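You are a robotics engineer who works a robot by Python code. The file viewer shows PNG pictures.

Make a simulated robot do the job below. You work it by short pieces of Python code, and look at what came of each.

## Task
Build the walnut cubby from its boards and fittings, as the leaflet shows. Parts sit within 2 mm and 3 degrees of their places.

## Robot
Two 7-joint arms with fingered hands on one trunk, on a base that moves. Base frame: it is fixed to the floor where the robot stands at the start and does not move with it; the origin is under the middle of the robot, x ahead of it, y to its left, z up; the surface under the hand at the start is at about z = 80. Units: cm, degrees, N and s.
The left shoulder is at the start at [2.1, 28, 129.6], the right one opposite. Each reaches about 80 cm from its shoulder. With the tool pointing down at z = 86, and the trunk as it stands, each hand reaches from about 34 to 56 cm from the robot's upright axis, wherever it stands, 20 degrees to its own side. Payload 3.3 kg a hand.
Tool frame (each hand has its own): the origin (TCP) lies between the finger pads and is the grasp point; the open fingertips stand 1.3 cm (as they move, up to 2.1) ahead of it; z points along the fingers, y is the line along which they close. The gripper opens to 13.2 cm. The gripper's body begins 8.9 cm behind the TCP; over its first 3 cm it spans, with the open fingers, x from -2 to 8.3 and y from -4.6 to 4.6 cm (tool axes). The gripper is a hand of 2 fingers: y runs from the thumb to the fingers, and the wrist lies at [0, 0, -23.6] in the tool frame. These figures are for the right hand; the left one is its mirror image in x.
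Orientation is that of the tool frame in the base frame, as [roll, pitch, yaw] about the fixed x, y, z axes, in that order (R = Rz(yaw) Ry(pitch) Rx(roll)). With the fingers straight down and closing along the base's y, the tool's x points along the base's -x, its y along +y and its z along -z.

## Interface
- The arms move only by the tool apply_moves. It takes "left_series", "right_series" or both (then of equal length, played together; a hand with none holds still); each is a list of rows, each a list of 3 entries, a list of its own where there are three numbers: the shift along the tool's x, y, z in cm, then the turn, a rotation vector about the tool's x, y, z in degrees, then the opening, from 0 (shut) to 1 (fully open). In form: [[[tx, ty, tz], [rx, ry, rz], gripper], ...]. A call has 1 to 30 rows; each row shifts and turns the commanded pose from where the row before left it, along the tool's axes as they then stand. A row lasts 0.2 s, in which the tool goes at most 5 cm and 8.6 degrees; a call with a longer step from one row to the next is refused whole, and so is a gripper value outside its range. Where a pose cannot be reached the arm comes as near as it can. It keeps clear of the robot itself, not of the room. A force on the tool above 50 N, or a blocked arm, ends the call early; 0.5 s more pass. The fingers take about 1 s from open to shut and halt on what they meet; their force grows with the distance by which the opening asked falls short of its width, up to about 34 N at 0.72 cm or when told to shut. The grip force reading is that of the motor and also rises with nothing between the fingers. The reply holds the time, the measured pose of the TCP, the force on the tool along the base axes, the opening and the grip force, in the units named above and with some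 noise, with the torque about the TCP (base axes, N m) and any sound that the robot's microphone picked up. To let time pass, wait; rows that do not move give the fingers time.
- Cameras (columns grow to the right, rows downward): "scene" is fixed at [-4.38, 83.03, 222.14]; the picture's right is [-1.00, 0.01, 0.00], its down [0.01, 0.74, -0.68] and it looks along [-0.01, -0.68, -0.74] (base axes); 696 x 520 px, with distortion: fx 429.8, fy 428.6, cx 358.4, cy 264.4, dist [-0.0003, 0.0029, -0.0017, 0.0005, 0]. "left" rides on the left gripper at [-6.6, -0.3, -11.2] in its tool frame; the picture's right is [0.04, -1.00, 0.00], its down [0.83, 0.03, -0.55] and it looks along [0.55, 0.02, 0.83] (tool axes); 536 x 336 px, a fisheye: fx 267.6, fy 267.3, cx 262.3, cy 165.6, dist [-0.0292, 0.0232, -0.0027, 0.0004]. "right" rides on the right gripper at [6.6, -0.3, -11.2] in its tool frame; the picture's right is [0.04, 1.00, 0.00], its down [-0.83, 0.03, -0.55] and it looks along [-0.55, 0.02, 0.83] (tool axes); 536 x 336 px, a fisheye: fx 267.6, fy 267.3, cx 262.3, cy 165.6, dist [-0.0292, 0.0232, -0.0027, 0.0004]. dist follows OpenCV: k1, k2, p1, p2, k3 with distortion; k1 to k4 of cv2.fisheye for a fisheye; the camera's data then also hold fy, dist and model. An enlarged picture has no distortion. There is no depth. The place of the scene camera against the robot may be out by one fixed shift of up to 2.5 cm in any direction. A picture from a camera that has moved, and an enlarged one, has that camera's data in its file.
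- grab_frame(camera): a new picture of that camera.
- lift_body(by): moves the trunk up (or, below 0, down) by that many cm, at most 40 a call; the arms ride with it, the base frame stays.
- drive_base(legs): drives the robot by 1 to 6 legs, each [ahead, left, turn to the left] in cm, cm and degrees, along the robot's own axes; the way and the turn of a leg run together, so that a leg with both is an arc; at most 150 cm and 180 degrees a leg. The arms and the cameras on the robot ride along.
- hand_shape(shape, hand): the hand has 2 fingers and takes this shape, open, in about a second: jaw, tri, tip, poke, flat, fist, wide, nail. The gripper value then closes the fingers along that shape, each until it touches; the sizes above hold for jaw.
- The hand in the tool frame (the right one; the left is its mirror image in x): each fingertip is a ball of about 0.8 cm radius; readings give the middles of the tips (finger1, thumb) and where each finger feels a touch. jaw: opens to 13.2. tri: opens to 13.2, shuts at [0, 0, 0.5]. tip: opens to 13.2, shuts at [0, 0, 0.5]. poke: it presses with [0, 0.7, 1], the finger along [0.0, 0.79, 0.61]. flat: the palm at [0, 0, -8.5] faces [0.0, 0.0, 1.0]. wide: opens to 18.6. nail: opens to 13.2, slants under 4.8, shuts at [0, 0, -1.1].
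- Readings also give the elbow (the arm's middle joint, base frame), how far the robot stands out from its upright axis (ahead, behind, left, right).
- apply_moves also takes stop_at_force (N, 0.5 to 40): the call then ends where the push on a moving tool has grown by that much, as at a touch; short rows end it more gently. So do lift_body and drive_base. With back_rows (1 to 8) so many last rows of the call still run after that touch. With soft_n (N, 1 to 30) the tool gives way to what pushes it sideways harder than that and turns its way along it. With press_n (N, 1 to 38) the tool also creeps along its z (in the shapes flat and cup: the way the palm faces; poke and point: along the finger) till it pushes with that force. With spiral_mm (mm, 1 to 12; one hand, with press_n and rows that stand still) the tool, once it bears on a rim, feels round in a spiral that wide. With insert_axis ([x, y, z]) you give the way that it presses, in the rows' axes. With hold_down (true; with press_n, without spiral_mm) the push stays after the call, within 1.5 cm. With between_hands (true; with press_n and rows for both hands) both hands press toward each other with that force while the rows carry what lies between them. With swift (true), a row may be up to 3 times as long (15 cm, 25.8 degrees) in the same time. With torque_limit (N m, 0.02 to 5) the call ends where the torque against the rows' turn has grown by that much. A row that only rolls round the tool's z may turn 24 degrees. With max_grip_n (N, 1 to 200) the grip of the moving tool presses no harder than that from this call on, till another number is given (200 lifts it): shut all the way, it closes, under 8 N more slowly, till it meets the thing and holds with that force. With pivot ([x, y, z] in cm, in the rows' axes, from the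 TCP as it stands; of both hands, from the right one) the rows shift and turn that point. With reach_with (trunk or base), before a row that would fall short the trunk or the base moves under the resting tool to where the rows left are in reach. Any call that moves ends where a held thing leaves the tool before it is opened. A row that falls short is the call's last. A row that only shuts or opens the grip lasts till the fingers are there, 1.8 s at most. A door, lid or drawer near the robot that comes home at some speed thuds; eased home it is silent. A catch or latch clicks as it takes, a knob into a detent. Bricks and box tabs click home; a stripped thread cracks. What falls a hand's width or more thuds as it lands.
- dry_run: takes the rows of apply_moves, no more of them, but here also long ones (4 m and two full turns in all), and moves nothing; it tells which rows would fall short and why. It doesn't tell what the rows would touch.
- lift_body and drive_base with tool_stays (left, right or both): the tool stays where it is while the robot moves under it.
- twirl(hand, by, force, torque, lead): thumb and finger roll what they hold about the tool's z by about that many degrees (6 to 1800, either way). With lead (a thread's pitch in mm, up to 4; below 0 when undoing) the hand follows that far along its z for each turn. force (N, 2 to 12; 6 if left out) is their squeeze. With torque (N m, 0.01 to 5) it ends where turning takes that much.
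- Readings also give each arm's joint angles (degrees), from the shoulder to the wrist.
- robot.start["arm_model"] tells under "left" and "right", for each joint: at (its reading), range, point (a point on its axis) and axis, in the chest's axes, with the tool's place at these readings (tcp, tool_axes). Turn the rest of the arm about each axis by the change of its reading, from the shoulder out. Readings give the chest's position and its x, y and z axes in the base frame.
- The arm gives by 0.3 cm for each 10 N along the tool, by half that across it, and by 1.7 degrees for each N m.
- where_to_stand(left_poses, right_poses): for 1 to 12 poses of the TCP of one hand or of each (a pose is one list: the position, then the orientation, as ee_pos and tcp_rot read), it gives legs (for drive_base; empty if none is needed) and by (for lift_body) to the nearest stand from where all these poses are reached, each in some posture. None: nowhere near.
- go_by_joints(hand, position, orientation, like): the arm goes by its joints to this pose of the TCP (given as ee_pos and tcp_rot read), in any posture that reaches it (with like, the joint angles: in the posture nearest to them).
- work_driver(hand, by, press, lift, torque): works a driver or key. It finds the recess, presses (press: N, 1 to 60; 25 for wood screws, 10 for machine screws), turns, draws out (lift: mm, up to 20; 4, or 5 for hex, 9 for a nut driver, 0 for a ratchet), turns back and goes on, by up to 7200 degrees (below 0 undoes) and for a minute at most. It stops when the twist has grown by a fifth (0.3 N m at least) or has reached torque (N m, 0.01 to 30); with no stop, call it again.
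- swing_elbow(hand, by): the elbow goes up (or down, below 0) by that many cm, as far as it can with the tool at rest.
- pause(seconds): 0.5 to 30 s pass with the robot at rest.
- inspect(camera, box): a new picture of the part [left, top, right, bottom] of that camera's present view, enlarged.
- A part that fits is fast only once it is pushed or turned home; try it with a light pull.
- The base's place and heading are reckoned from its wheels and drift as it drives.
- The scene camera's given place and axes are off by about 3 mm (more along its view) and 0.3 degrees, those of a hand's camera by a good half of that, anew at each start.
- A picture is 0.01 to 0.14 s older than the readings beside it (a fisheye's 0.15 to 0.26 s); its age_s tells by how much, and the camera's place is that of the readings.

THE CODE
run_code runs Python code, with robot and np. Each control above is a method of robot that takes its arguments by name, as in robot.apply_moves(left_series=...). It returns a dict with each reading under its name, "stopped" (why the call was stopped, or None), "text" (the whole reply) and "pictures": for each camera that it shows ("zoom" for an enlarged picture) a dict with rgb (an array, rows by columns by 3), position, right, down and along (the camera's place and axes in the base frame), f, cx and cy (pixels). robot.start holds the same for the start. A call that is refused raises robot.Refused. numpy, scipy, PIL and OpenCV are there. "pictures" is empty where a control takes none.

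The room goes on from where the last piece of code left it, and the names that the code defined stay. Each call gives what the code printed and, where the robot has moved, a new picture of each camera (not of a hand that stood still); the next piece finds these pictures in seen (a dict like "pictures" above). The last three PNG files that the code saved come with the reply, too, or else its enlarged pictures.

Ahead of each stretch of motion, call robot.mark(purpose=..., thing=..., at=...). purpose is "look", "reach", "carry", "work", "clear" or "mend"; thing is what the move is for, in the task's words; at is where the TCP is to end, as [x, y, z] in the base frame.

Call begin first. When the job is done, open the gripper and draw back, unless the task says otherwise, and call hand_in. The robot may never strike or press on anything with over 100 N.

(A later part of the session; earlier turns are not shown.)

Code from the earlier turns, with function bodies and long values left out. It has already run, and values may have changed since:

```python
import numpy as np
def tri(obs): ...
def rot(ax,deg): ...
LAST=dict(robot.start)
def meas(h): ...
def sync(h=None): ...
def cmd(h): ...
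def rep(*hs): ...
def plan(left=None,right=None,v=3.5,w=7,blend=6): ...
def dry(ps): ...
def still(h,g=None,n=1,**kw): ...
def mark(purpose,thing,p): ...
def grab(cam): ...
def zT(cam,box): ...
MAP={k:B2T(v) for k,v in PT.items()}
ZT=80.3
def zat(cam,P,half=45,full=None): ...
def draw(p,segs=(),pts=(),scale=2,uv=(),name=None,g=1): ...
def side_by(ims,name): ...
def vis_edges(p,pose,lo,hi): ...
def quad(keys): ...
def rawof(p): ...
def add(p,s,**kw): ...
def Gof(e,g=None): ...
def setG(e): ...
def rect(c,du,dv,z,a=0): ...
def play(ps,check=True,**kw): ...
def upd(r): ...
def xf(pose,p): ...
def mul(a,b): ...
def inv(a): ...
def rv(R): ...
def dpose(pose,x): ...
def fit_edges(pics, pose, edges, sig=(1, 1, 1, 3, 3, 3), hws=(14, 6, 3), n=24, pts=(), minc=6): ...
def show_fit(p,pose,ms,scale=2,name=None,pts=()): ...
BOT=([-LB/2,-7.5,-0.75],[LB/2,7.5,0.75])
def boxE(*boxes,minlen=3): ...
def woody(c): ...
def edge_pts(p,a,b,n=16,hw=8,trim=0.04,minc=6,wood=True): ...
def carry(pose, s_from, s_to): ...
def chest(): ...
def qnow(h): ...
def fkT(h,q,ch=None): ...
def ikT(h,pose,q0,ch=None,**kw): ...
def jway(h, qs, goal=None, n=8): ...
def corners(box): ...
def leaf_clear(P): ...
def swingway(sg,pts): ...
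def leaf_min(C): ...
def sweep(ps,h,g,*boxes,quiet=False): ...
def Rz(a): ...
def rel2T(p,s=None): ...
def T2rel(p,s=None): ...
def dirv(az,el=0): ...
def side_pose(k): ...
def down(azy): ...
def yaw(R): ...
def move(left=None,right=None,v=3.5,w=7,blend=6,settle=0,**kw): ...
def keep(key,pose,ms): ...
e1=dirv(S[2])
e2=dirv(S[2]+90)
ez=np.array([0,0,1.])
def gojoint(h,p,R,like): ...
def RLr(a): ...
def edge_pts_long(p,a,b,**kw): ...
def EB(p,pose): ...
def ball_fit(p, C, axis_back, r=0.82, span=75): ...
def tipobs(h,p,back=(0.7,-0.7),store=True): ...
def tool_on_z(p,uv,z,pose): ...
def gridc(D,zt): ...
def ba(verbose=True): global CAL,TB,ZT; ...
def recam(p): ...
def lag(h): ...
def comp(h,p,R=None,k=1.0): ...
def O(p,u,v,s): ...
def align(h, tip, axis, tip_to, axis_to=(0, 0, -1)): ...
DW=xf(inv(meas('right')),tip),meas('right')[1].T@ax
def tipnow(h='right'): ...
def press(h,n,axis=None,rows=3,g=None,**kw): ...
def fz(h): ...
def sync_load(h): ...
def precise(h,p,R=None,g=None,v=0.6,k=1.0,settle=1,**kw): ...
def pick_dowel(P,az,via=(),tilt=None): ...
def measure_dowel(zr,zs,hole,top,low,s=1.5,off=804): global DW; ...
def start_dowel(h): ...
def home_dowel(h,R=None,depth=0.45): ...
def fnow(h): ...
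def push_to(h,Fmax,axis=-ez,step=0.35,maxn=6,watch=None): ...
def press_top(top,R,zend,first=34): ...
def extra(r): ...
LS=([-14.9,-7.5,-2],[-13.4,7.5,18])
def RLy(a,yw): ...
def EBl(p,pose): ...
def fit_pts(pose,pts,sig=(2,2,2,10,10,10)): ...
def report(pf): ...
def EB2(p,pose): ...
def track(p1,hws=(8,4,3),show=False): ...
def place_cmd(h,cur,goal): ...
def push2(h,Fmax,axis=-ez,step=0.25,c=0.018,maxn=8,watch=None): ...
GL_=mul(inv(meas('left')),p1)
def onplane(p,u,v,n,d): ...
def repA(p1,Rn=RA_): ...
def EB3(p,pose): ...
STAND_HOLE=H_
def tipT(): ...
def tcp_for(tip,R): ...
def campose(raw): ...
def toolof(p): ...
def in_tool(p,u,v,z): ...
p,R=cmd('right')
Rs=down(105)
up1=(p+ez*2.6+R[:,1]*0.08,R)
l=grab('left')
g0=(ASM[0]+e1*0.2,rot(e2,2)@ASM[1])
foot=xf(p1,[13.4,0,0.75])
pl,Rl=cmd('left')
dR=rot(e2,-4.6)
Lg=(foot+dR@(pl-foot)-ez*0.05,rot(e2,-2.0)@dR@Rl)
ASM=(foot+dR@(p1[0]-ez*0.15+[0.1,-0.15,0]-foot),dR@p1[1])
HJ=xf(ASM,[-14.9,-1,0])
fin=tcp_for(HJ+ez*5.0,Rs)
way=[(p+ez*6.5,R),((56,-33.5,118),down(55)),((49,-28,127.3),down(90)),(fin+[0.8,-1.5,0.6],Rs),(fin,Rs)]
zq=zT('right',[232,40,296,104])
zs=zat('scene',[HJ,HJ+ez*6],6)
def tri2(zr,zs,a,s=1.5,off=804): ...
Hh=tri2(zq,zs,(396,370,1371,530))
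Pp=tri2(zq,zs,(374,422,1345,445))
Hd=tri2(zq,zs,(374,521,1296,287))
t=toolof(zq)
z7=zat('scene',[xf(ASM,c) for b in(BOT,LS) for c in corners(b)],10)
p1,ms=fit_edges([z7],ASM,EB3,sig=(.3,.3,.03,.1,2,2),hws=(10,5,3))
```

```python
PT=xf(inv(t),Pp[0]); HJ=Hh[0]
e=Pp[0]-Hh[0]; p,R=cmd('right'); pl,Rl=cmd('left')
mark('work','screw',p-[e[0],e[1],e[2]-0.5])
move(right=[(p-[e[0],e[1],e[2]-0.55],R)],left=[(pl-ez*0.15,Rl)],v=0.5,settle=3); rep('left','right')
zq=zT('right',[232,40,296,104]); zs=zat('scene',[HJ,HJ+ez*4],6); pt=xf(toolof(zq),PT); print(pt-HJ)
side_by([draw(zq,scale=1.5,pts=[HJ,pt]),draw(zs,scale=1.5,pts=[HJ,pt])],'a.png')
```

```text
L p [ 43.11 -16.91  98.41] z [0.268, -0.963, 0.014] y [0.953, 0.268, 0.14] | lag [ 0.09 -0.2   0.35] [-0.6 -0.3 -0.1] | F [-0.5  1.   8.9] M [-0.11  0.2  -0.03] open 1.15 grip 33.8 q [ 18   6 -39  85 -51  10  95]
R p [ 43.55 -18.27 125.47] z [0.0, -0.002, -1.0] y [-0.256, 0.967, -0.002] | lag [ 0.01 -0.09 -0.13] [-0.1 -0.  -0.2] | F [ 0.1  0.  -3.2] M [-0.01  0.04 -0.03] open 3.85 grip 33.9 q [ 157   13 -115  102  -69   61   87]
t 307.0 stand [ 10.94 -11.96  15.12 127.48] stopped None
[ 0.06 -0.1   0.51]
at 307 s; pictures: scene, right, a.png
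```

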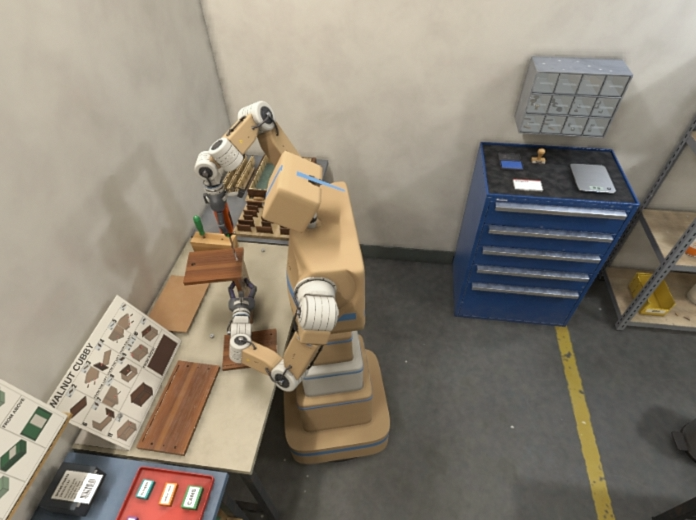

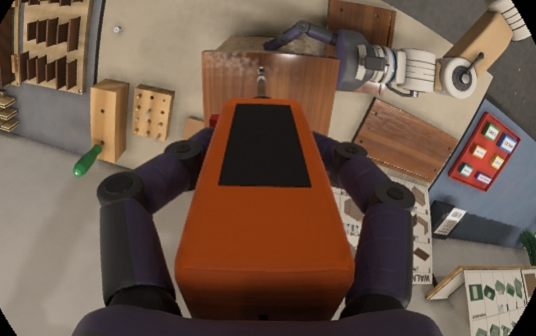

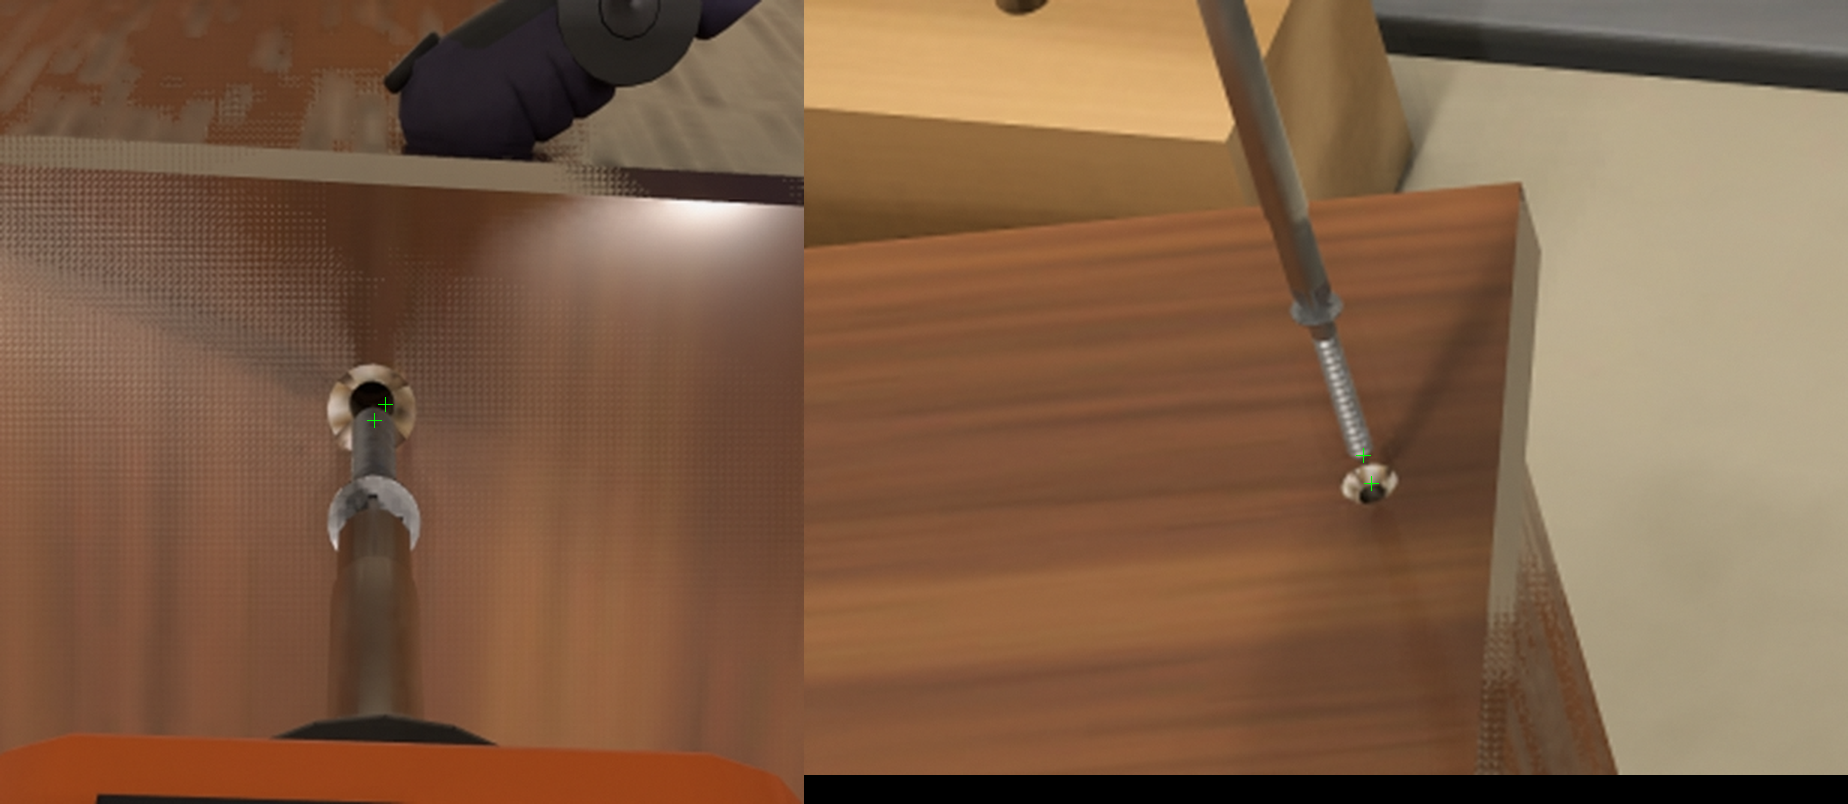

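```python
r_=upd(robot.work_driver(hand='right',by=7200,press=25,lift=12)); extra(r_); sync('right'); rep('left','right')
zq=zT('right',[232,44,296,108]); zs=zat('scene',[HJ,HJ+ez*3],6); print('tip-hole',xf(toolof(zq),[-0.06,-0.02,13.3])-HJ)
side_by([draw(zq,scale=1.5),draw(zs,scale=1.5)],'a.png')
```

```text
>> turned: 0.0
>> stopped: the driver has come to a stand: the screw is home, or wants a harder push
L p [ 43.14 -16.91  98.4 ] z [0.268, -0.963, 0.013] y [0.953, 0.268, 0.14] | lag [ 0.12 -0.2   0.34] [-0.5 -0.3 -0.1] | F [0.4 0.4 7.9] M [-0.06  0.17 -0.04] open 1.15 grip 33.8 q [ 18   6 -39  85 -51  10  95]
R p [ 43.46 -18.02 121.67] z [0.003, -0.016, -1.0] y [-0.284, 0.959, -0.016] | lag [0. 0. 0.] [0. 0. 0.] | F [-0.5  0.1 -3.6] M [-0.06  0.02  0.  ] open 3.89 grip 34.2 q [ 151   15 -111  109  -68   54   92]
t 336.0 stand [ 10.94 -11.96  15.12 127.48] stopped the driver has come to a stand: the screw is home, or wants a harder push
tip-hole [-0.01 -0.05 -0.23]
at 336 s; pictures: scene, right, a.png
```

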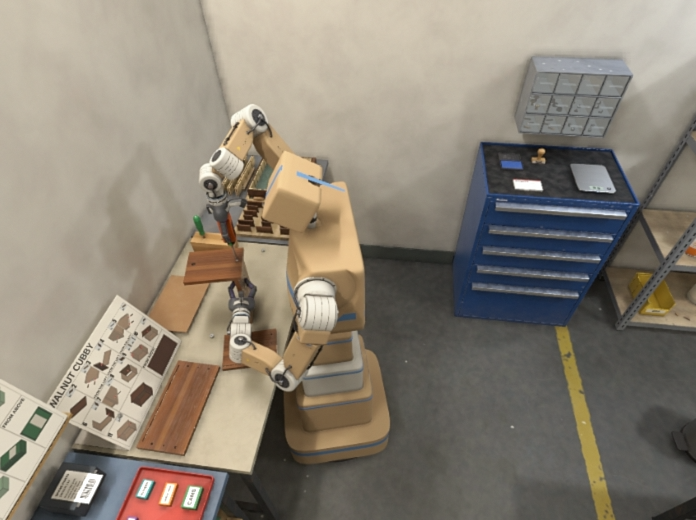

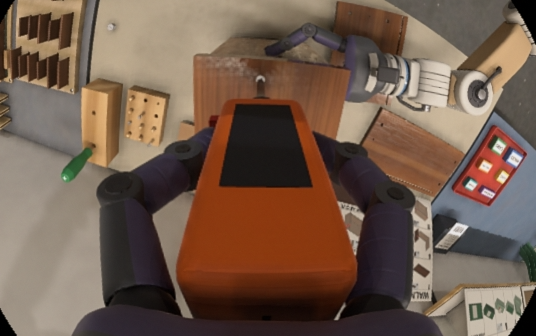

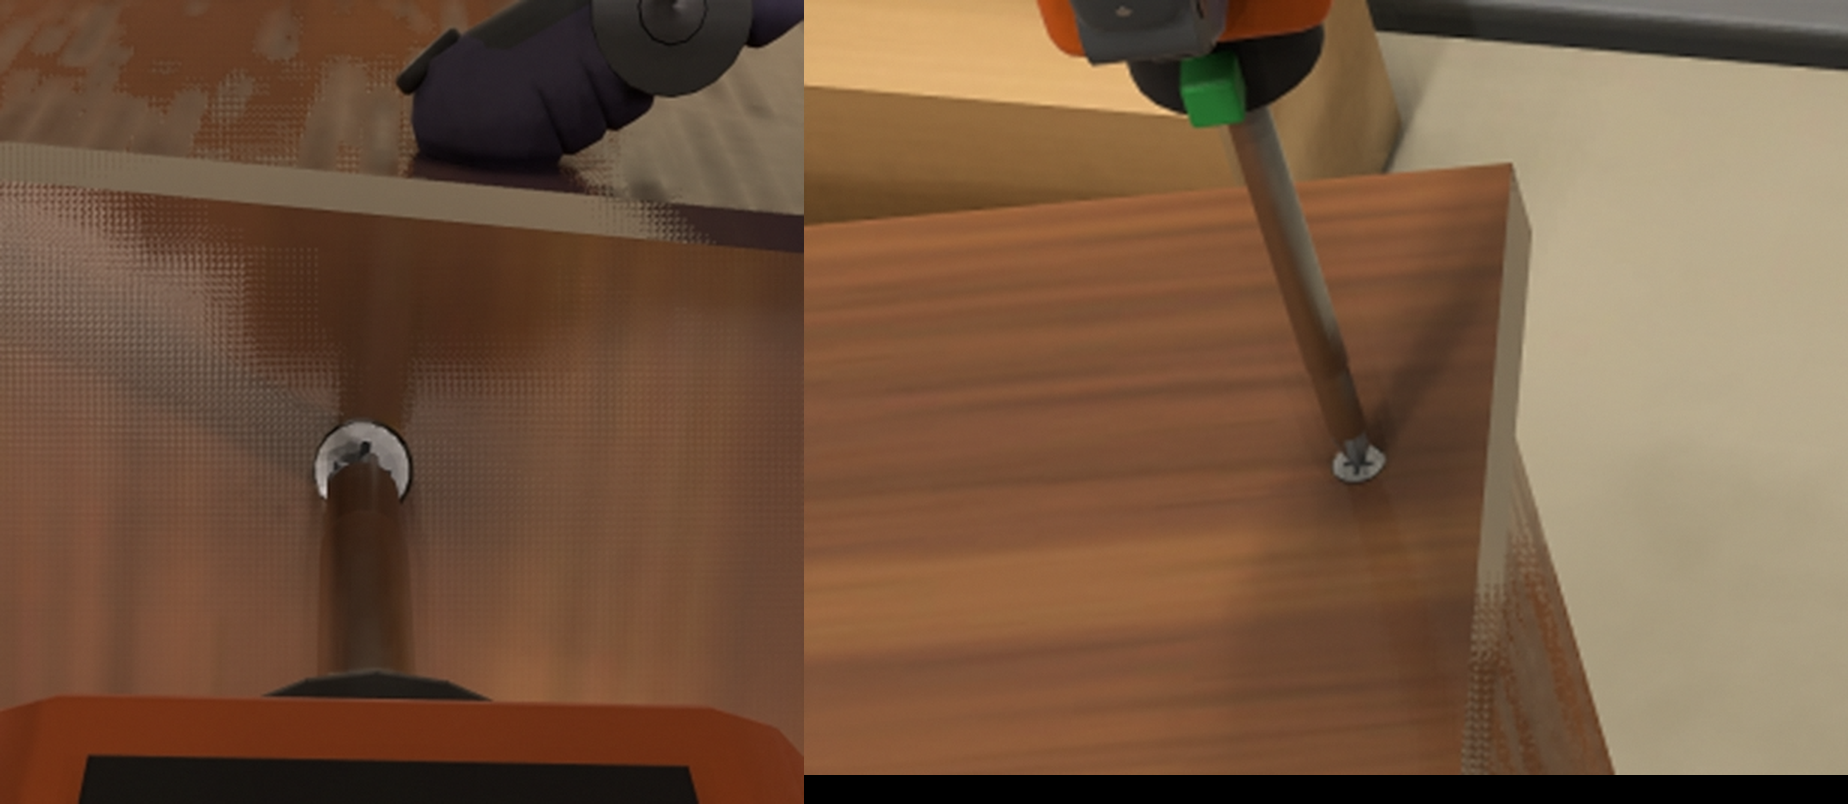

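```python
z7=zat('scene',[xf(ASM,c) for b in(BOT,LS) for c in corners(b)],10)
p1,ms=fit_edges([z7],p1,EB3,sig=(.3,.3,.03,.1,2,2),hws=(10,5,3)); repA(p1); GA=mul(inv(meas('left')),p1); print(GA)
TIP=in_tool(zq,372/1.5,455/1.5,13.3); print('tip',TIP)
pl,Rl=cmd('left'); pr,Rr=cmd('right')
def pitch(R,a):  # wrist up by a degrees for a left hand pointing -e2
    return rot(e1,a)@R
print(pitch(RLr(-90),7)[:,2])
Wb=rel2T([35,-12,ZT+1.5+8.5]); Rb=pitch(RLr(-90),7)
wL=[(pl+ez*2.6,Rl),(rel2T([35.5,-13,102]),RLr(55)),(rel2T([38,-12.5,101]),RLr(0)),(rel2T([38,-12,97]),pitch(RLr(-55),4)),(Wb+ez*3.2+e1*0.7,pitch(RLr(-84),7)),(Wb+ez*1.5,pitch(RLr(-88),7))]
over=tcp_for(STAND_HOLE+ez*1.0,down(90))
wR1=[(pr+ez*3,Rr),((47,-29,124),down(100))]; wR2=[((58,-42,113),down(93)),(over+ez*3,down(90)),(over,down(90))]
psR=plan(right=wR1+wR2,v=3.5,w=7,blend=3)['right']; psL=plan(left=wL,v=3.5,w=8,blend=3)['left']
nd=4; psL=[(pl,Rl,0.)]*nd+psL; N=max(len(psL),len(psR)); print(len(psL),len(psR))
ps={'left':psL+[psL[-1]]*(N-len(psL)),'right':psR+[psR[-1]]*(N-len(psR))}; dry(ps)
C=sweep(ps,'left',GA,BOT,LS).reshape(N,16,3)
for i in range(0,N,2):
    rl=np.array([T2rel(c) for c in C[i]]); j=rl[:,0].argmin(); jj=C[i,:,2].argmin(); pose=mul(ps['left'][i][:2],GA)
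    print(i,'low',C[i,jj].round(1),'near',rl[j].round(1),'driver tip in cubby frame',xf(inv(pose),xf(ps['right'][i][:2],TIP)).round(1))
```

```text
fit: d [-0.01  0.07 -0.01  0.09  0.04 -0.26] sd [0.02 0.04 0.03 0.08 0.04 0.07] inliers 150/156
centre [ 43.43 -17.17  93.5 ] tilt [-0.13  0.09 -1.35] about e1,e2,z [-0.11  0.12 -1.35] in hand [ 4.89 -0.48  0.27]
(array([ 4.89, -0.48,  0.27]), array([[ 0.99, -0.01,  0.14],
       [-0.14,  0.03,  0.99],
       [-0.01, -1.  ,  0.03]]))
tip [ 0.01 -0.03 13.3 ]
[ 0.26 -0.96 -0.12]
28 17
dry(28): every row is in reach
left fingertips at the last pose, as now bent (base frame): [[44.8, -21.8, 91.5], [47.2, -21.4, 91.4]]
right fingertips at the last pose, as now bent (base frame): [[59.0, -55.2, 100.8], [58.3, -60.2, 100.9]]
sweep lo [ 26.72 -27.43  79.69] hi [ 70.59  -2.24 122.42] leaf 8.0
0 low [ 45.7 -23.9  79.7] near [ 27.8 -20.8 106.5] driver tip in cubby frame [-16.3  -1.2  -0.2]
2 low [ 45.7 -23.9  79.7] near [ 27.8 -20.8 106.5] driver tip in cubby frame [-18.   -5.6   0.1]
4 low [ 45.7 -23.9  80.8] near [ 27.8 -20.8 107.7] driver tip in cubby frame [-16.2 -12.1   0.8]
6 low [ 50.2 -22.7  83.1] near [ 28.3 -20.8 110.6] driver tip in cubby frame [-10.8 -17.4   1.9]
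8 low [ 57.8 -20.6  85.2] near [ 29.  -20.8 109.8] driver tip in cubby frame [ -6.8 -22.5   1. ]
10 low [ 62.8 -19.1  87.7] near [ 28.  -20.7 107.6] driver tip in cubby frame [ -3.1 -27.7   0.4]
12 low [ 66.7 -17.9  91.2] near [ 27.4 -20.6 104.8] driver tip in cubby frame [  0.3 -32.5  -2.4]
14 low [ 69.5 -17.   95.5] near [ 27.6  -5.4 102.3] driver tip in cubby frame [  2.  -37.1  -7.2]
16 low [ 43.3 -24.1  98.2] near [ 27.8  -6.1 118.8] driver tip in cubby frame [ -0.4 -38.  -11. ]
18 low [ 44.1 -23.6  94.2] near [ 23.2  -6.1 114.3] driver tip in cubby frame [ -3.2 -38.2 -10. ]
20 low [ 45.6 -22.9  90.7] near [ 19.7  -6.1 108.6] driver tip in cubby frame [ -5.3 -38.5  -8.5]
22 low [ 47.5 -22.   87.5] near [ 17.4  -5.8 102.1] driver tip in cubby frame [ -6.4 -38.6  -6.7]
24 low [ 48.7 -21.3  84.3] near [15.7 -5.4 94.6] driver tip in cubby frame [ -5.1 -38.5  -5.9]
26 low [ 49.8 -20.7  81.6] near [15.2 -4.8 87.7] driver tip in cubby frame [ -3.6 -38.4  -6.2]
at 336 s; pictures: scene, 572_zoom.png
```

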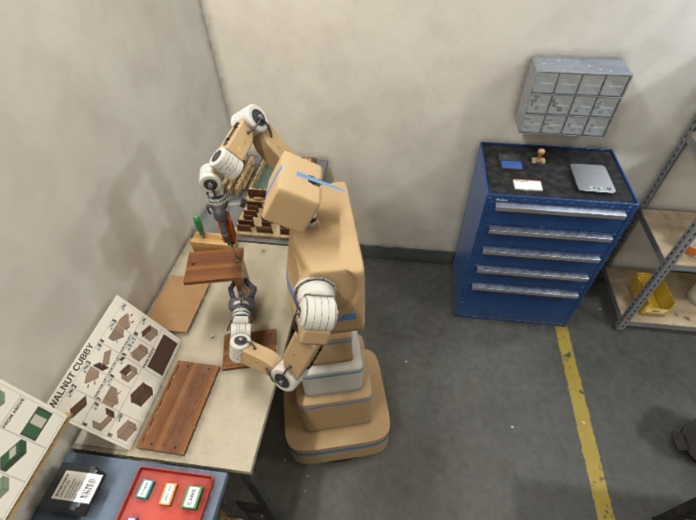

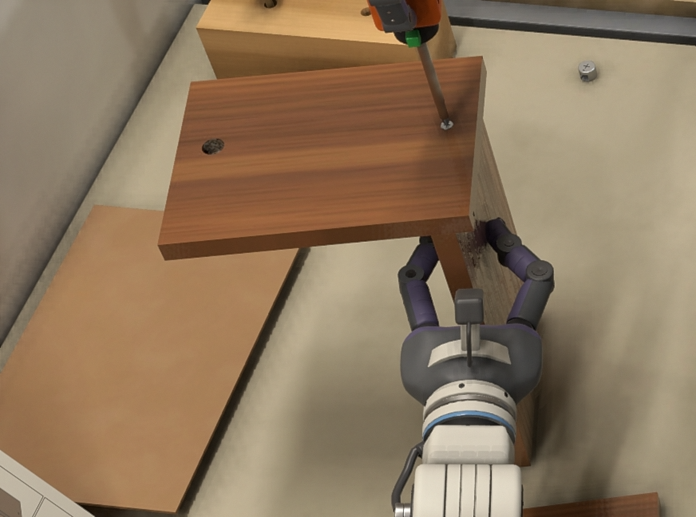

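```python
wL[-1]=(Wb+ez*2.0,pitch(RLr(-88),7)); wL[-2]=(Wb+ez*3.8+e1*0.7,pitch(RLr(-82),7))
psL=[(pl,Rl,0.)]*nd+plan(left=wL,v=3.5,w=8,blend=3)['left']; N=len(psL)
mark('carry','bottom with the left side; driver back to its stand',Wb)
r_=play({'left':psL,'right':psR+[psR[-1]]*(N-len(psR))}); rep('left','right')
r_=move(left=[(Wb-ez*0.35,Rb)],v=0.45,w=1,stop_at_force=11,settle=1); rep('left')
PBo=mul(meas('left'),(GA[0],GL_[1])); PBo=(PBo[0]*[1,1,0]+ez*(ZT+14.9),np.c_[ez,e2,-e1])
zs=zat('scene',[xf(PBo,c) for b in(BOT,LS) for c in corners(b)],10); zq=zT('right',[232,50,296,114])
side_by([draw(zs,[(xf(PBo,a),xf(PBo,b)) for a,b in boxE(BOT,LS)(zs,PBo)],scale=1.3),draw(zq,scale=1.3,pts=[STAND_HOLE,xf(toolof(zq),TIP)])],'a.png'); print(xf(toolof(zq),TIP)-STAND_HOLE)
```

```text
L p [ 48.01 -14.53  91.92] z [0.253, -0.959, -0.125] y [-0.965, -0.26, 0.037] | lag [ 0.15 -0.11 -0.13] [ 0.1  0.2 -0.2] | F [-0.   0.1 -7. ] M [ 0.08 -0.17 -0.01] open 1.16 grip 33.7 q [ 45  14 -84  70 -12  28 -49]
R p [ 65.46 -49.18 101.17] z [0.002, 0.007, -1.0] y [-0.002, 1.0, 0.007] | lag [ 0.08  0.04 -0.15] [ 0.4 -0.1  0.1] | F [-0.  -0.4 -3.3] M [-0.01 -0.    0.02] open 3.87 grip 34.0 q [ 119   48 -137   69  -72   26   34]
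t 342.7 stand [ 10.94 -11.96  15.12 127.39] stopped None
L p [ 48.07 -14.75  89.86] z [0.257, -0.96, -0.113] y [-0.966, -0.259, 0.003] | lag [ 0.21 -0.34  0.16] [-0.5  0.  -0. ] | F [ 1.1  0.  -0.4] M [-0.1  -0.07 -0.02] open 1.15 grip 34.0 q [ 43  11 -86  63 -10  33 -53]
t 345.1 stand [ 10.94 -11.96  15.12 127.4 ] stopped None
[0.12 0.1  0.83]
at 345 s; pictures: scene, right, left, a.png
```

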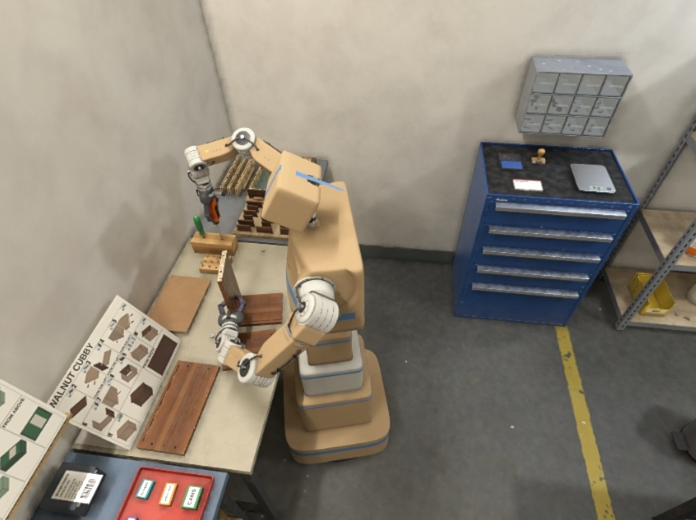

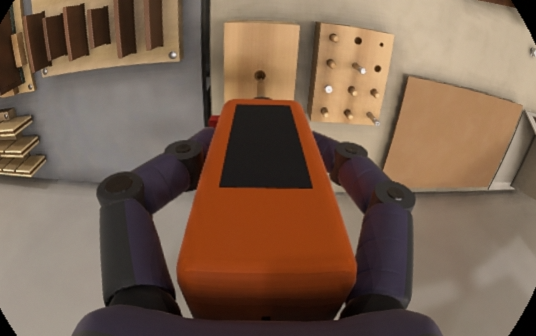

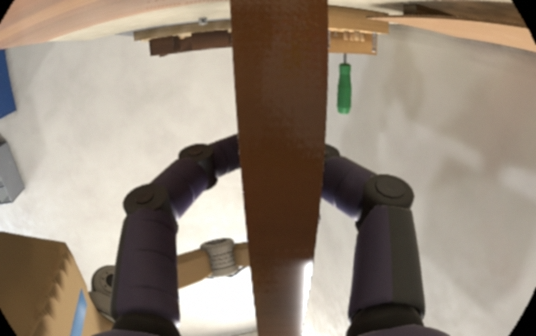

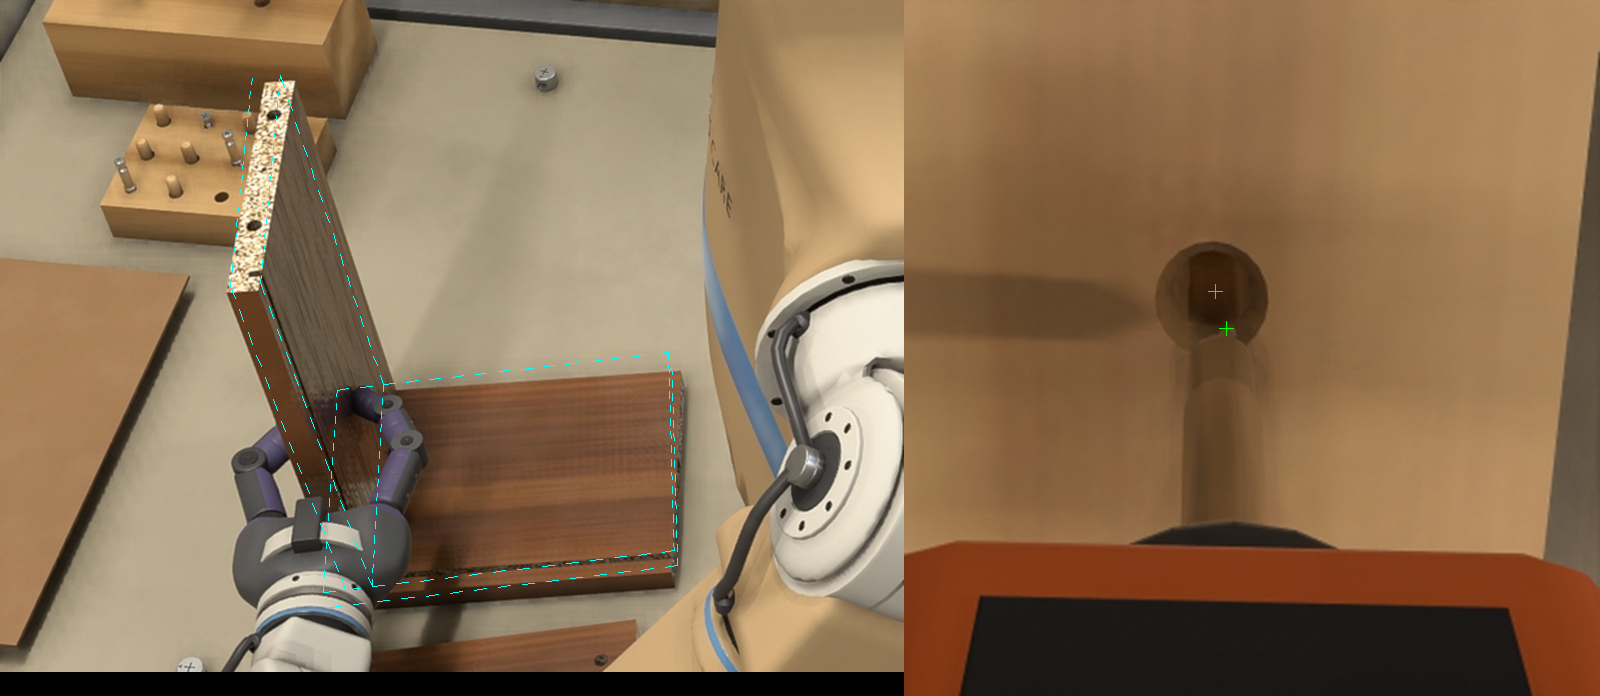

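```python
p,R=cmd('right'); p=p+[-0.08,-0.13,0]
mark('carry','electric driver back into its stand',[65.35,-49.4,94.0])
move(right=[(p-ez*0.4,R),(p-ez*6.2+[-0.03,-0.1,0],R)],v=1.4,blend=0.2); rep('right')
r_=move(right=[(p-ez*7.9+[-0.03,-0.1,0],R)],v=0.35,stop_at_force=5); rep('right')
DRV_PUT=meas('right')
still('right',0.42); rep('right')
PBo=(PBo[0]+[-0.3,0.3,0],Rz(-3)@PBo[1])
zs=zat('scene',[xf(PBo,c) for b in(BOT,LS) for c in corners(b)],10)
p1,ms=fit_edges([zs],PBo,EB3,sig=(.5,.5,.02,.1,.1,3),hws=(12,6,3)); RB_=np.c_[ez,e2,-e1]; repA(p1,RB_)
side_by([show_fit(zs,p1,ms,1.3),draw(grab('right'),scale=1.3)],'a.png')
```

```text
R p [ 65.29 -49.36  94.95] z [0.003, 0.002, -1.0] y [-0.002, 1.0, 0.002] | lag [ 0.02  0.08 -0.17] [ 0.1 -0.2  0.1] | F [ 0.4  0.2 -3. ] M [-0.01 -0.02 -0.01] open 3.87 grip 34.3 q [ 107   50 -129   67  -69   20   33]
t 347.1 stand [ 10.94 -11.96  15.12 127.  ] stopped None
>> stopped in row 6 (right hand): the force on the tool changed by as much as was asked; the commanded pose now lies on the row's line, as far along as the tool got
R p [ 65.23 -49.53  93.88] z [0.002, 0.002, -1.0] y [-0.002, 1.0, 0.002] | lag [0. 0. 0.] [0. 0. 0.] | F [-0.1 -0.  -1.8] M [ 0.   -0.03  0.05] open 3.87 grip 33.7 q [ 105   50 -129   67  -68   19   33]
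t 348.8 stand [ 10.93 -11.97  15.12 126.99] stopped stopped in row 6 (right hand): the force on the tool changed by as much as was asked; the commanded pose now lies on the row's line, as far along as the tool got
R p [ 65.22 -49.54  93.88] z [0.002, 0.0, -1.0] y [-0.002, 1.0, 0.0] | lag [-0.01 -0.    0.  ] [-0.1 -0.  -0. ] | F [-0.   0.9 -0.4] M [-0.01  0.01  0.  ] open 5.52 grip 0.0 q [ 105   50 -129   67  -68   19   33]
t 350.1 stand [ 10.94 -11.96  15.12 127.  ] stopped None
fit: d [-0.22  0.11  0.01  0.02  0.06 -0.1 ] sd [0.02 0.02 0.03 0.06 0.05 0.06] inliers 168/189
centre [ 48.25 -15.01  94.96] tilt [ 0.02  0.06 -3.1 ] about e1,e2,z [ 0.03  0.05 -3.1 ] in hand [ 5.09 -0.08 -0.26]
at 350 s; pictures: scene, right, a.png
```

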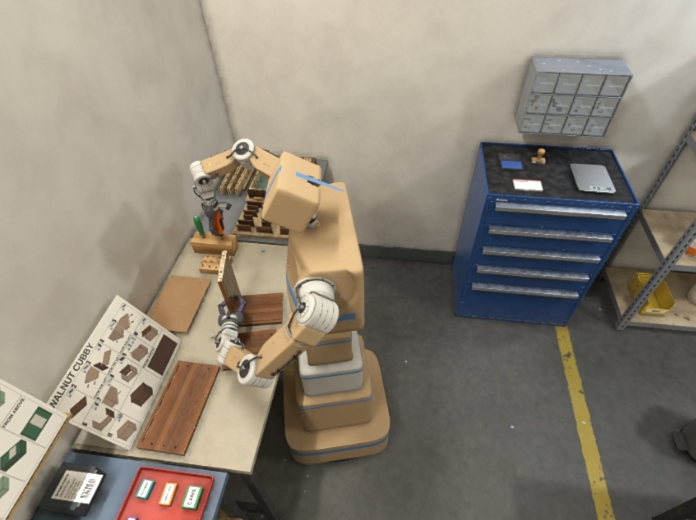

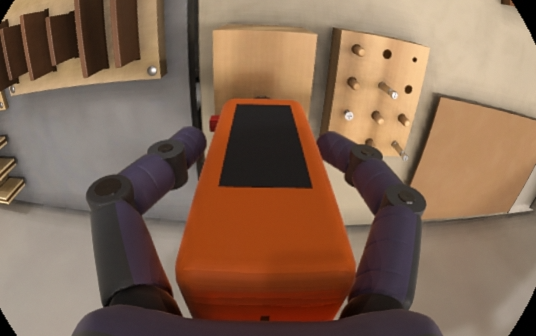

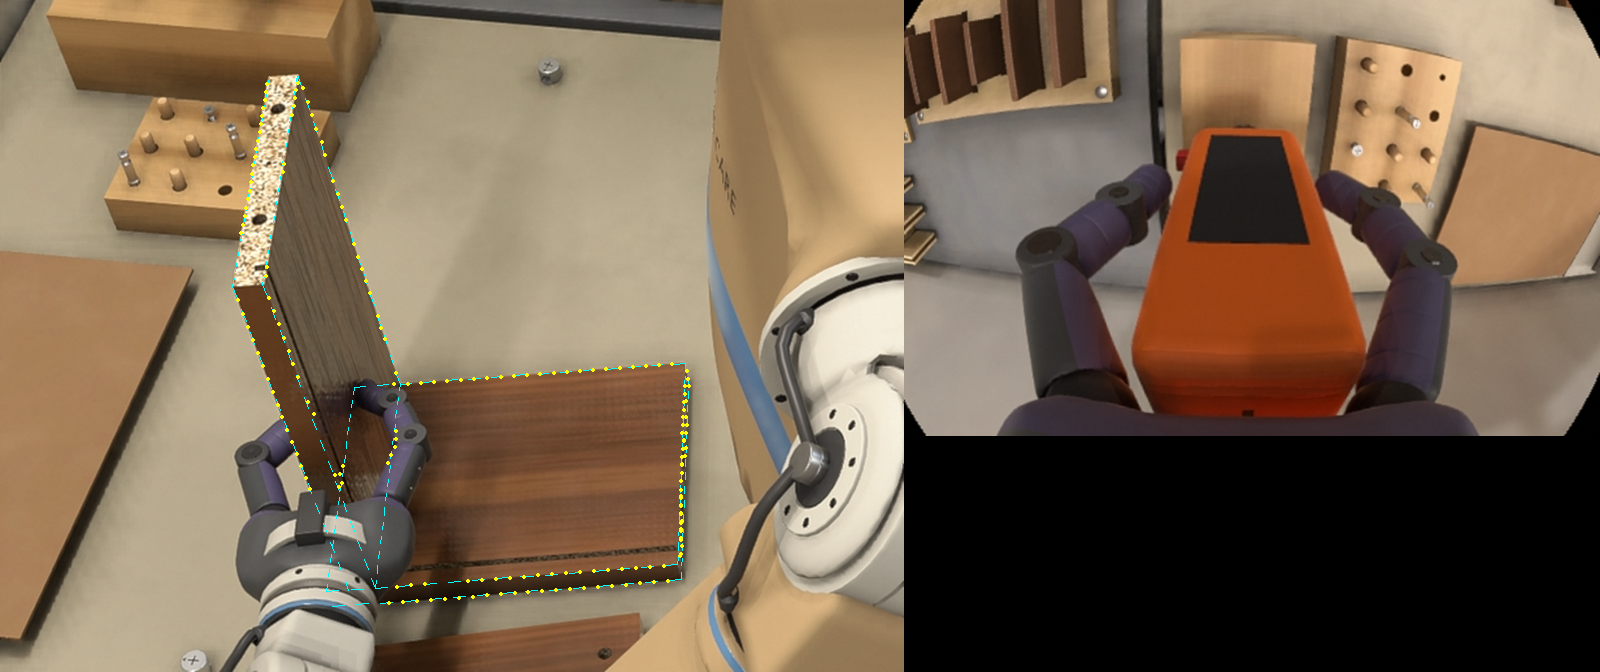

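```python
ASM=p1
def hand_spheres(h,w):
    t=np.clip((w-2)/11.2,-0.2,1); tip=w/2+0.8; dip=3+t*4.3; pip=4.4+t*2.6; S=[]
    for sg in(1,-1):
        P=np.array([[0,tip,.5],[0,dip,-1.5],[0,pip,-4.5],[0,3.6,-9.5]])*[1,sg,1]
        for i,r_ in zip(range(3),(.85,1.05,1.15)):
            for k in np.linspace(0,1,4)[:-1]: S.append(np.r_[P[i]+(P[i+1]-P[i])*k,r_])
    for y in(-2.4,-0.8,0.8,2.4):
        for z in(-10.7,-13): S.append([0,y,z,2.3])
    for z in(-16,-19,-22,-25): S.append([0,0,z,4.4])
    for x,z,r_ in((6.6,-11.4,1.9),(6.6,-13,1.9),(4,-13,1.2),(-3,-13.5,1.5)): S.append([x,-0.3,z,r_])
    S=np.array(S,float)
    if h=='left': S[:,0]*=-1
    return S
I3=np.eye(3)
def aabb(lo,hi): return ((np.zeros(3),I3),(lo,hi))
OBST={'driver':aabb([63.3,-52.5,87],[67.5,-47.1,102.6]),'manual':aabb([72.4,-50.8,87],[75.4,-47.8,100.1]),'stand':aabb([60.5,-52.3,80],[77.5,-46.2,87.1]),'holder':aabb([59.5,-43,80],[72,-33.7,83.1]),'table':aabb([25.4,-55,70],[85,44.6,80.05])}
def clear(h,path,obst,w=None,quiet=False):
    out={}
    for i,(p,R,g) in enumerate(path):
        S=hand_spheres(h,g*13.2 if w is None else w);X=S[:,:3]@R.T+p
        for k,(pose,(lo,hi)) in obst.items():
            Y=(X-pose[0])@pose[1]; d=np.linalg.norm(np.maximum(np.maximum(np.array(lo)-Y,Y-np.array(hi)),0),axis=1)-S[:,3]; j=d.argmin()
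            if k not in out or d[j]<out[k][0]: out[k]=(round(float(d[j]),1),i,S[j,:3].round(1).tolist())
    if not quiet: print(h,{k:v for k,v in out.items() if v[0]<6})
    return out
q0=qnow('right')
for k,az in(('d21',135),('d22',135),('d31',135),('d30',45),('d30',90),('d10',135),('d00',135)):
    P=MAP[k].copy(); P[2]=84.55; q,e,m_=ikT('right',(P,down(az)),q0); print(k,az,P,np.round(q),round(e,2),round(m_)); clear('right',[(P,down(az),0.13)],OBST)
P=MAP['d31']; pd=np.array([P[0],P[1],84.55]); p,R=cmd('right')
via=[(p+[-0.5,0,1.0],R),((59,-49.3,95.3),R),((59.5,-41,94.5),down(120),0.2)]
ps=plan(right=via+[(pd+ez*7,down(135),0.13),(pd,down(135))],blend=4); dry(ps); clear('right',ps['right'][1:],OBST)
```

```text
d21 135 [ 67.22 -38.41  84.55] [  80.   30. -105.   41.  -69.    9.  -15.] 0.0 15
right {'driver': (1.9, 0, [6.6, -0.3, -11.4]), 'manual': (5.5, 0, [0.0, -4.3, -4.5]), 'stand': (4.0, 0, [0.0, -4.3, -4.5]), 'holder': (0.1, 0, [0.0, 1.7, 0.5]), 'table': (3.1, 0, [0.0, 1.7, 0.5])}
d22 135 [ 67.23 -35.39  84.55] [  81.   26. -106.   40.  -70.    9.  -12.] 0.0 14
right {'driver': (5.0, 0, [6.6, -0.3, -11.4]), 'holder': (0.1, 0, [0.0, 1.7, 0.5]), 'table': (3.1, 0, [0.0, 1.7, 0.5])}
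d31 135 [ 70.21 -38.4   84.55] [  82.   17. -138.   25.  -54.   40.   -6.] 0.0 9
right {'driver': (1.9, 0, [6.6, -0.3, -11.4]), 'manual': (5.2, 0, [0.0, -4.3, -4.5]), 'stand': (4.0, 0, [0.0, -4.3, -4.5]), 'holder': (0.1, 0, [0.0, 1.7, 0.5]), 'table': (3.1, 0, [0.0, 1.7, 0.5])}
d30 45 [ 70.26 -41.42  84.55] [  82.   20. -139.   24.  -53.   41.   82.] 0.0 8
right {'driver': (1.5, 0, [0.0, -4.3, -4.5]), 'manual': (2.3, 0, [0.0, 0.0, -16.0]), 'stand': (1.2, 0, [0.0, -3.9, -3.5]), 'holder': (0.1, 0, [0.0, 1.7, 0.5]), 'table': (3.1, 0, [0.0, 1.7, 0.5])}
d30 90 [ 70.26 -41.42  84.55] [  82.   20. -139.   24.  -53.   41.   37.] 0.0 8
right {'driver': (1.9, 0, [0.0, 0.0, -16.0]), 'manual': (1.8, 0, [0.0, -4.3, -4.5]), 'stand': (0.3, 0, [0.0, -3.9, -3.5]), 'holder': (0.1, 0, [0.0, 1.7, 0.5]), 'table': (3.1, 0, [0.0, 1.7, 0.5])}
d10 135 [ 64.23 -41.42  84.55] [  81.   42. -104.   61.  -68.    3.  -10.] 0.0 16
right {'driver': (1.3, 0, [0.0, 0.0, -16.0]), 'manual': (4.9, 0, [0.0, -4.3, -4.5]), 'stand': (1.2, 0, [0.0, -3.9, -3.5]), 'holder': (0.1, 0, [0.0, 1.7, 0.5]), 'table': (3.1, 0, [0.0, 1.7, 0.5])}
d00 135 [ 61.28 -41.42  84.55] [  81.   48. -103.   74.  -68.   -1.   -3.] 0.0 16
right {'driver': (1.5, 0, [0.0, -4.3, -4.5]), 'stand': (1.2, 0, [0.0, -3.9, -3.5]), 'holder': (0.1, 0, [0.0, 1.7, 0.5]), 'table': (3.1, 0, [0.0, 1.7, 0.5])}
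dry(13): every row is in reach
right fingertips at the last pose, as now bent (base frame): [[62.8, -44.8, 84.0], [67.2, -50.5, 84.1]]
right {'driver': (0.2, 0, [0.0, -3.6, 0.5]), 'manual': (4.8, 8, [0.0, -4.4, -4.5]), 'stand': (4.0, 11, [0.0, -4.3, -4.5]), 'holder': (0.1, 11, [0.0, 1.7, 0.5]), 'table': (3.1, 11, [0.0, 1.7, 0.5])}
at 350 s; pictures: scene
```

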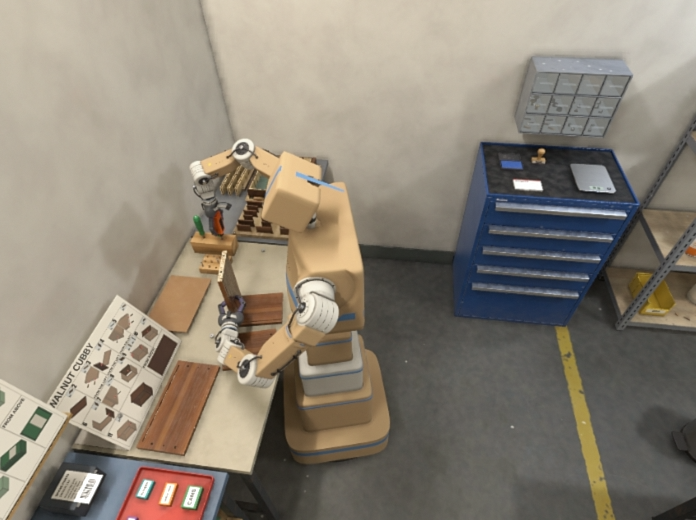

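```python
HB=xf(ASM,[13.4,3,0]); HF=xf(ASM,[13.4,-5,0]); print(HB,HF); Rx=down(192)
im=pick_dowel(MAP['d31'],135,via=via)
assert 0.3<LAST['right_opening']<1.0
def carry_dowel(h,Rx,mid=None):
    p,R=cmd('right'); mark('carry','dowel',h+ez*4.2)
    way=[(p+ez*3.0,R),(p+ez*9+[-3,1.5,0],R)]+(mid if mid is not None else [])+[(h+ez*5.8+(p-h)*[1,1,0]/np.linalg.norm((p-h)[:2])*4.5,Rx),(h+ez*4.2,Rx)]
    move(right=way,v=3.5,w=7,blend=3,settle=3); rep('right')
    z4=zT('right',[232,100,292,160]); zs=zat('scene',[h+ez*2],6); side_by([draw(z4,scale=1.5,pts=[h]),draw(zs,scale=1.5,pts=[h])],'a.png'); return z4,zs
im.save('pick.png'); z4,zs=carry_dowel(HB,Rx)
```

```text
[ 47.64 -12.07 108.36] [ 49.3  -19.9  108.36]
at dowel [-0.04  0.09  0.02]
0.58 13.2 [[-0.07, 0.47, 0.46], [-0.09, -0.32, 0.42]]
R p [ 48.02 -11.9  112.58] z [0.001, 0.002, -1.0] y [-0.979, -0.205, -0.002] | lag [0.38 0.17 0.02] [ 0.1 -0.1 -0.2] | F [-1.4 -0.3  0.7] M [ 0.02 -0.02  0.03] open 0.46 grip 5.9 q [ 131    6 -110   98  -70   38    5]
t 361.9 stand [ 10.94 -11.96  15.12 127.3 ] stopped None
at 362 s; pictures: scene, right, pick.png, a.png
```

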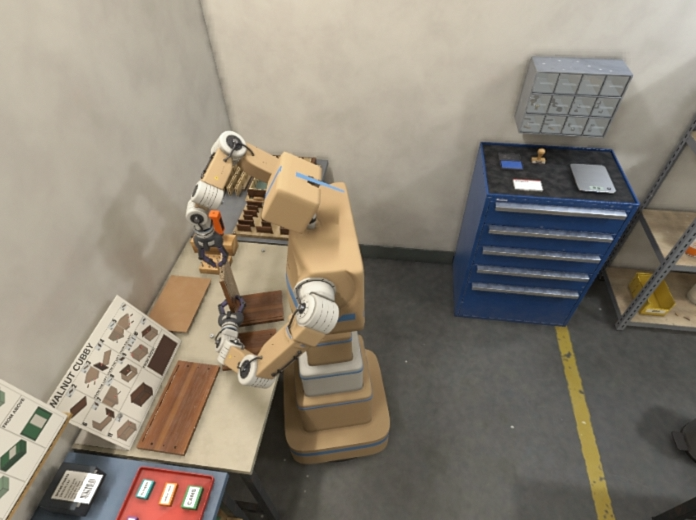

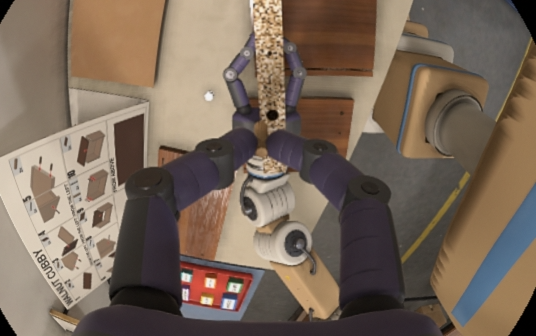

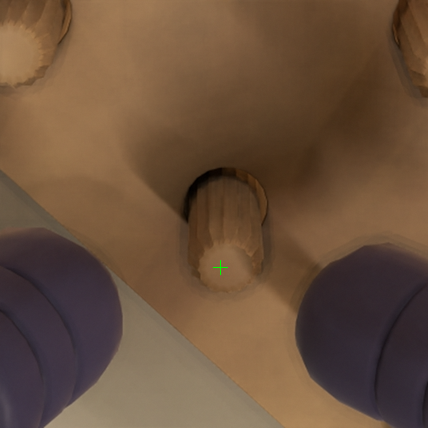

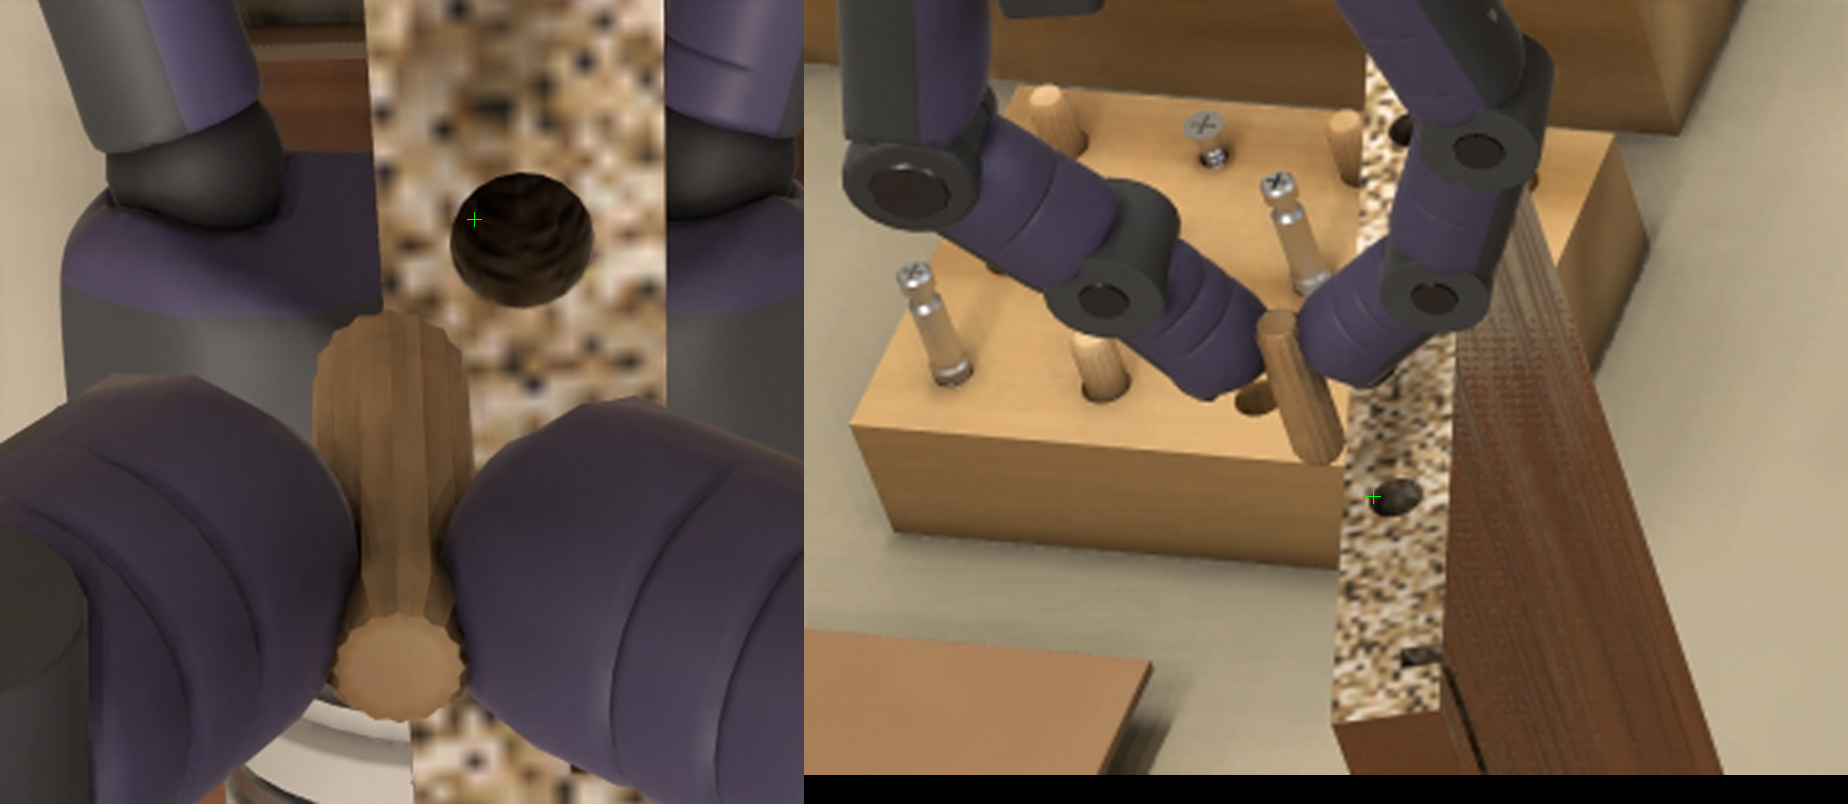

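```python
def measure_dowel(zr,zs,hole,top,low,s=1.5,off=804):
    global DW
    P=[tri([O(zr,a[0],a[1],s),O(zs,a[2]-off,a[3],s)]) for a in(hole,top,low)]
    ax=P[2][0]-P[1][0];L=np.linalg.norm(ax);ax/=L;m=toolof(zr);DW=xf(inv(m),P[2][0]+ax*0.1),m[1].T@ax
    print('hole',P[0],'len %.2f'%L,'tip in tool',DW[0],'axis',DW[1],'top in tool',xf(inv(m),P[1][0]),P[1][1],P[2][1]);return P[0][0]
h=measure_dowel(z4,zs,(522,240,1396,497),(400,667,1276,322),(392,385,1318,447)); print(LAST.get('right_touch')); rep('left')
```

```text
hole (array([ 47.32, -12.06, 108.39]), [0.047, 0.047]) len 2.80 tip in tool [-0.15 -0.04  2.85] axis [ 0.   -0.02  1.  ] top in tool [-0.16  0.   -0.05] [0.009, 0.009] [0.002, 0.002]
[[-0.14, 0.41, 0.49], [-0.13, -0.33, 0.47]]
L p [ 48.01 -14.56  89.74] z [0.256, -0.96, -0.115] y [-0.966, -0.258, 0.004] | lag [ 0.15 -0.14  0.04] [-0.5  0.1 -0.1] | F [ 0.1  0.3 -4.7] M [ 0.04 -0.02  0.  ] open 1.2 grip 33.6 q [ 43  11 -85  64 -12  32 -53]
t 361.9 stand [ 10.94 -11.96  15.12 127.3 ] stopped None
at 362 s; pictures: none, as the robot has not moved
```

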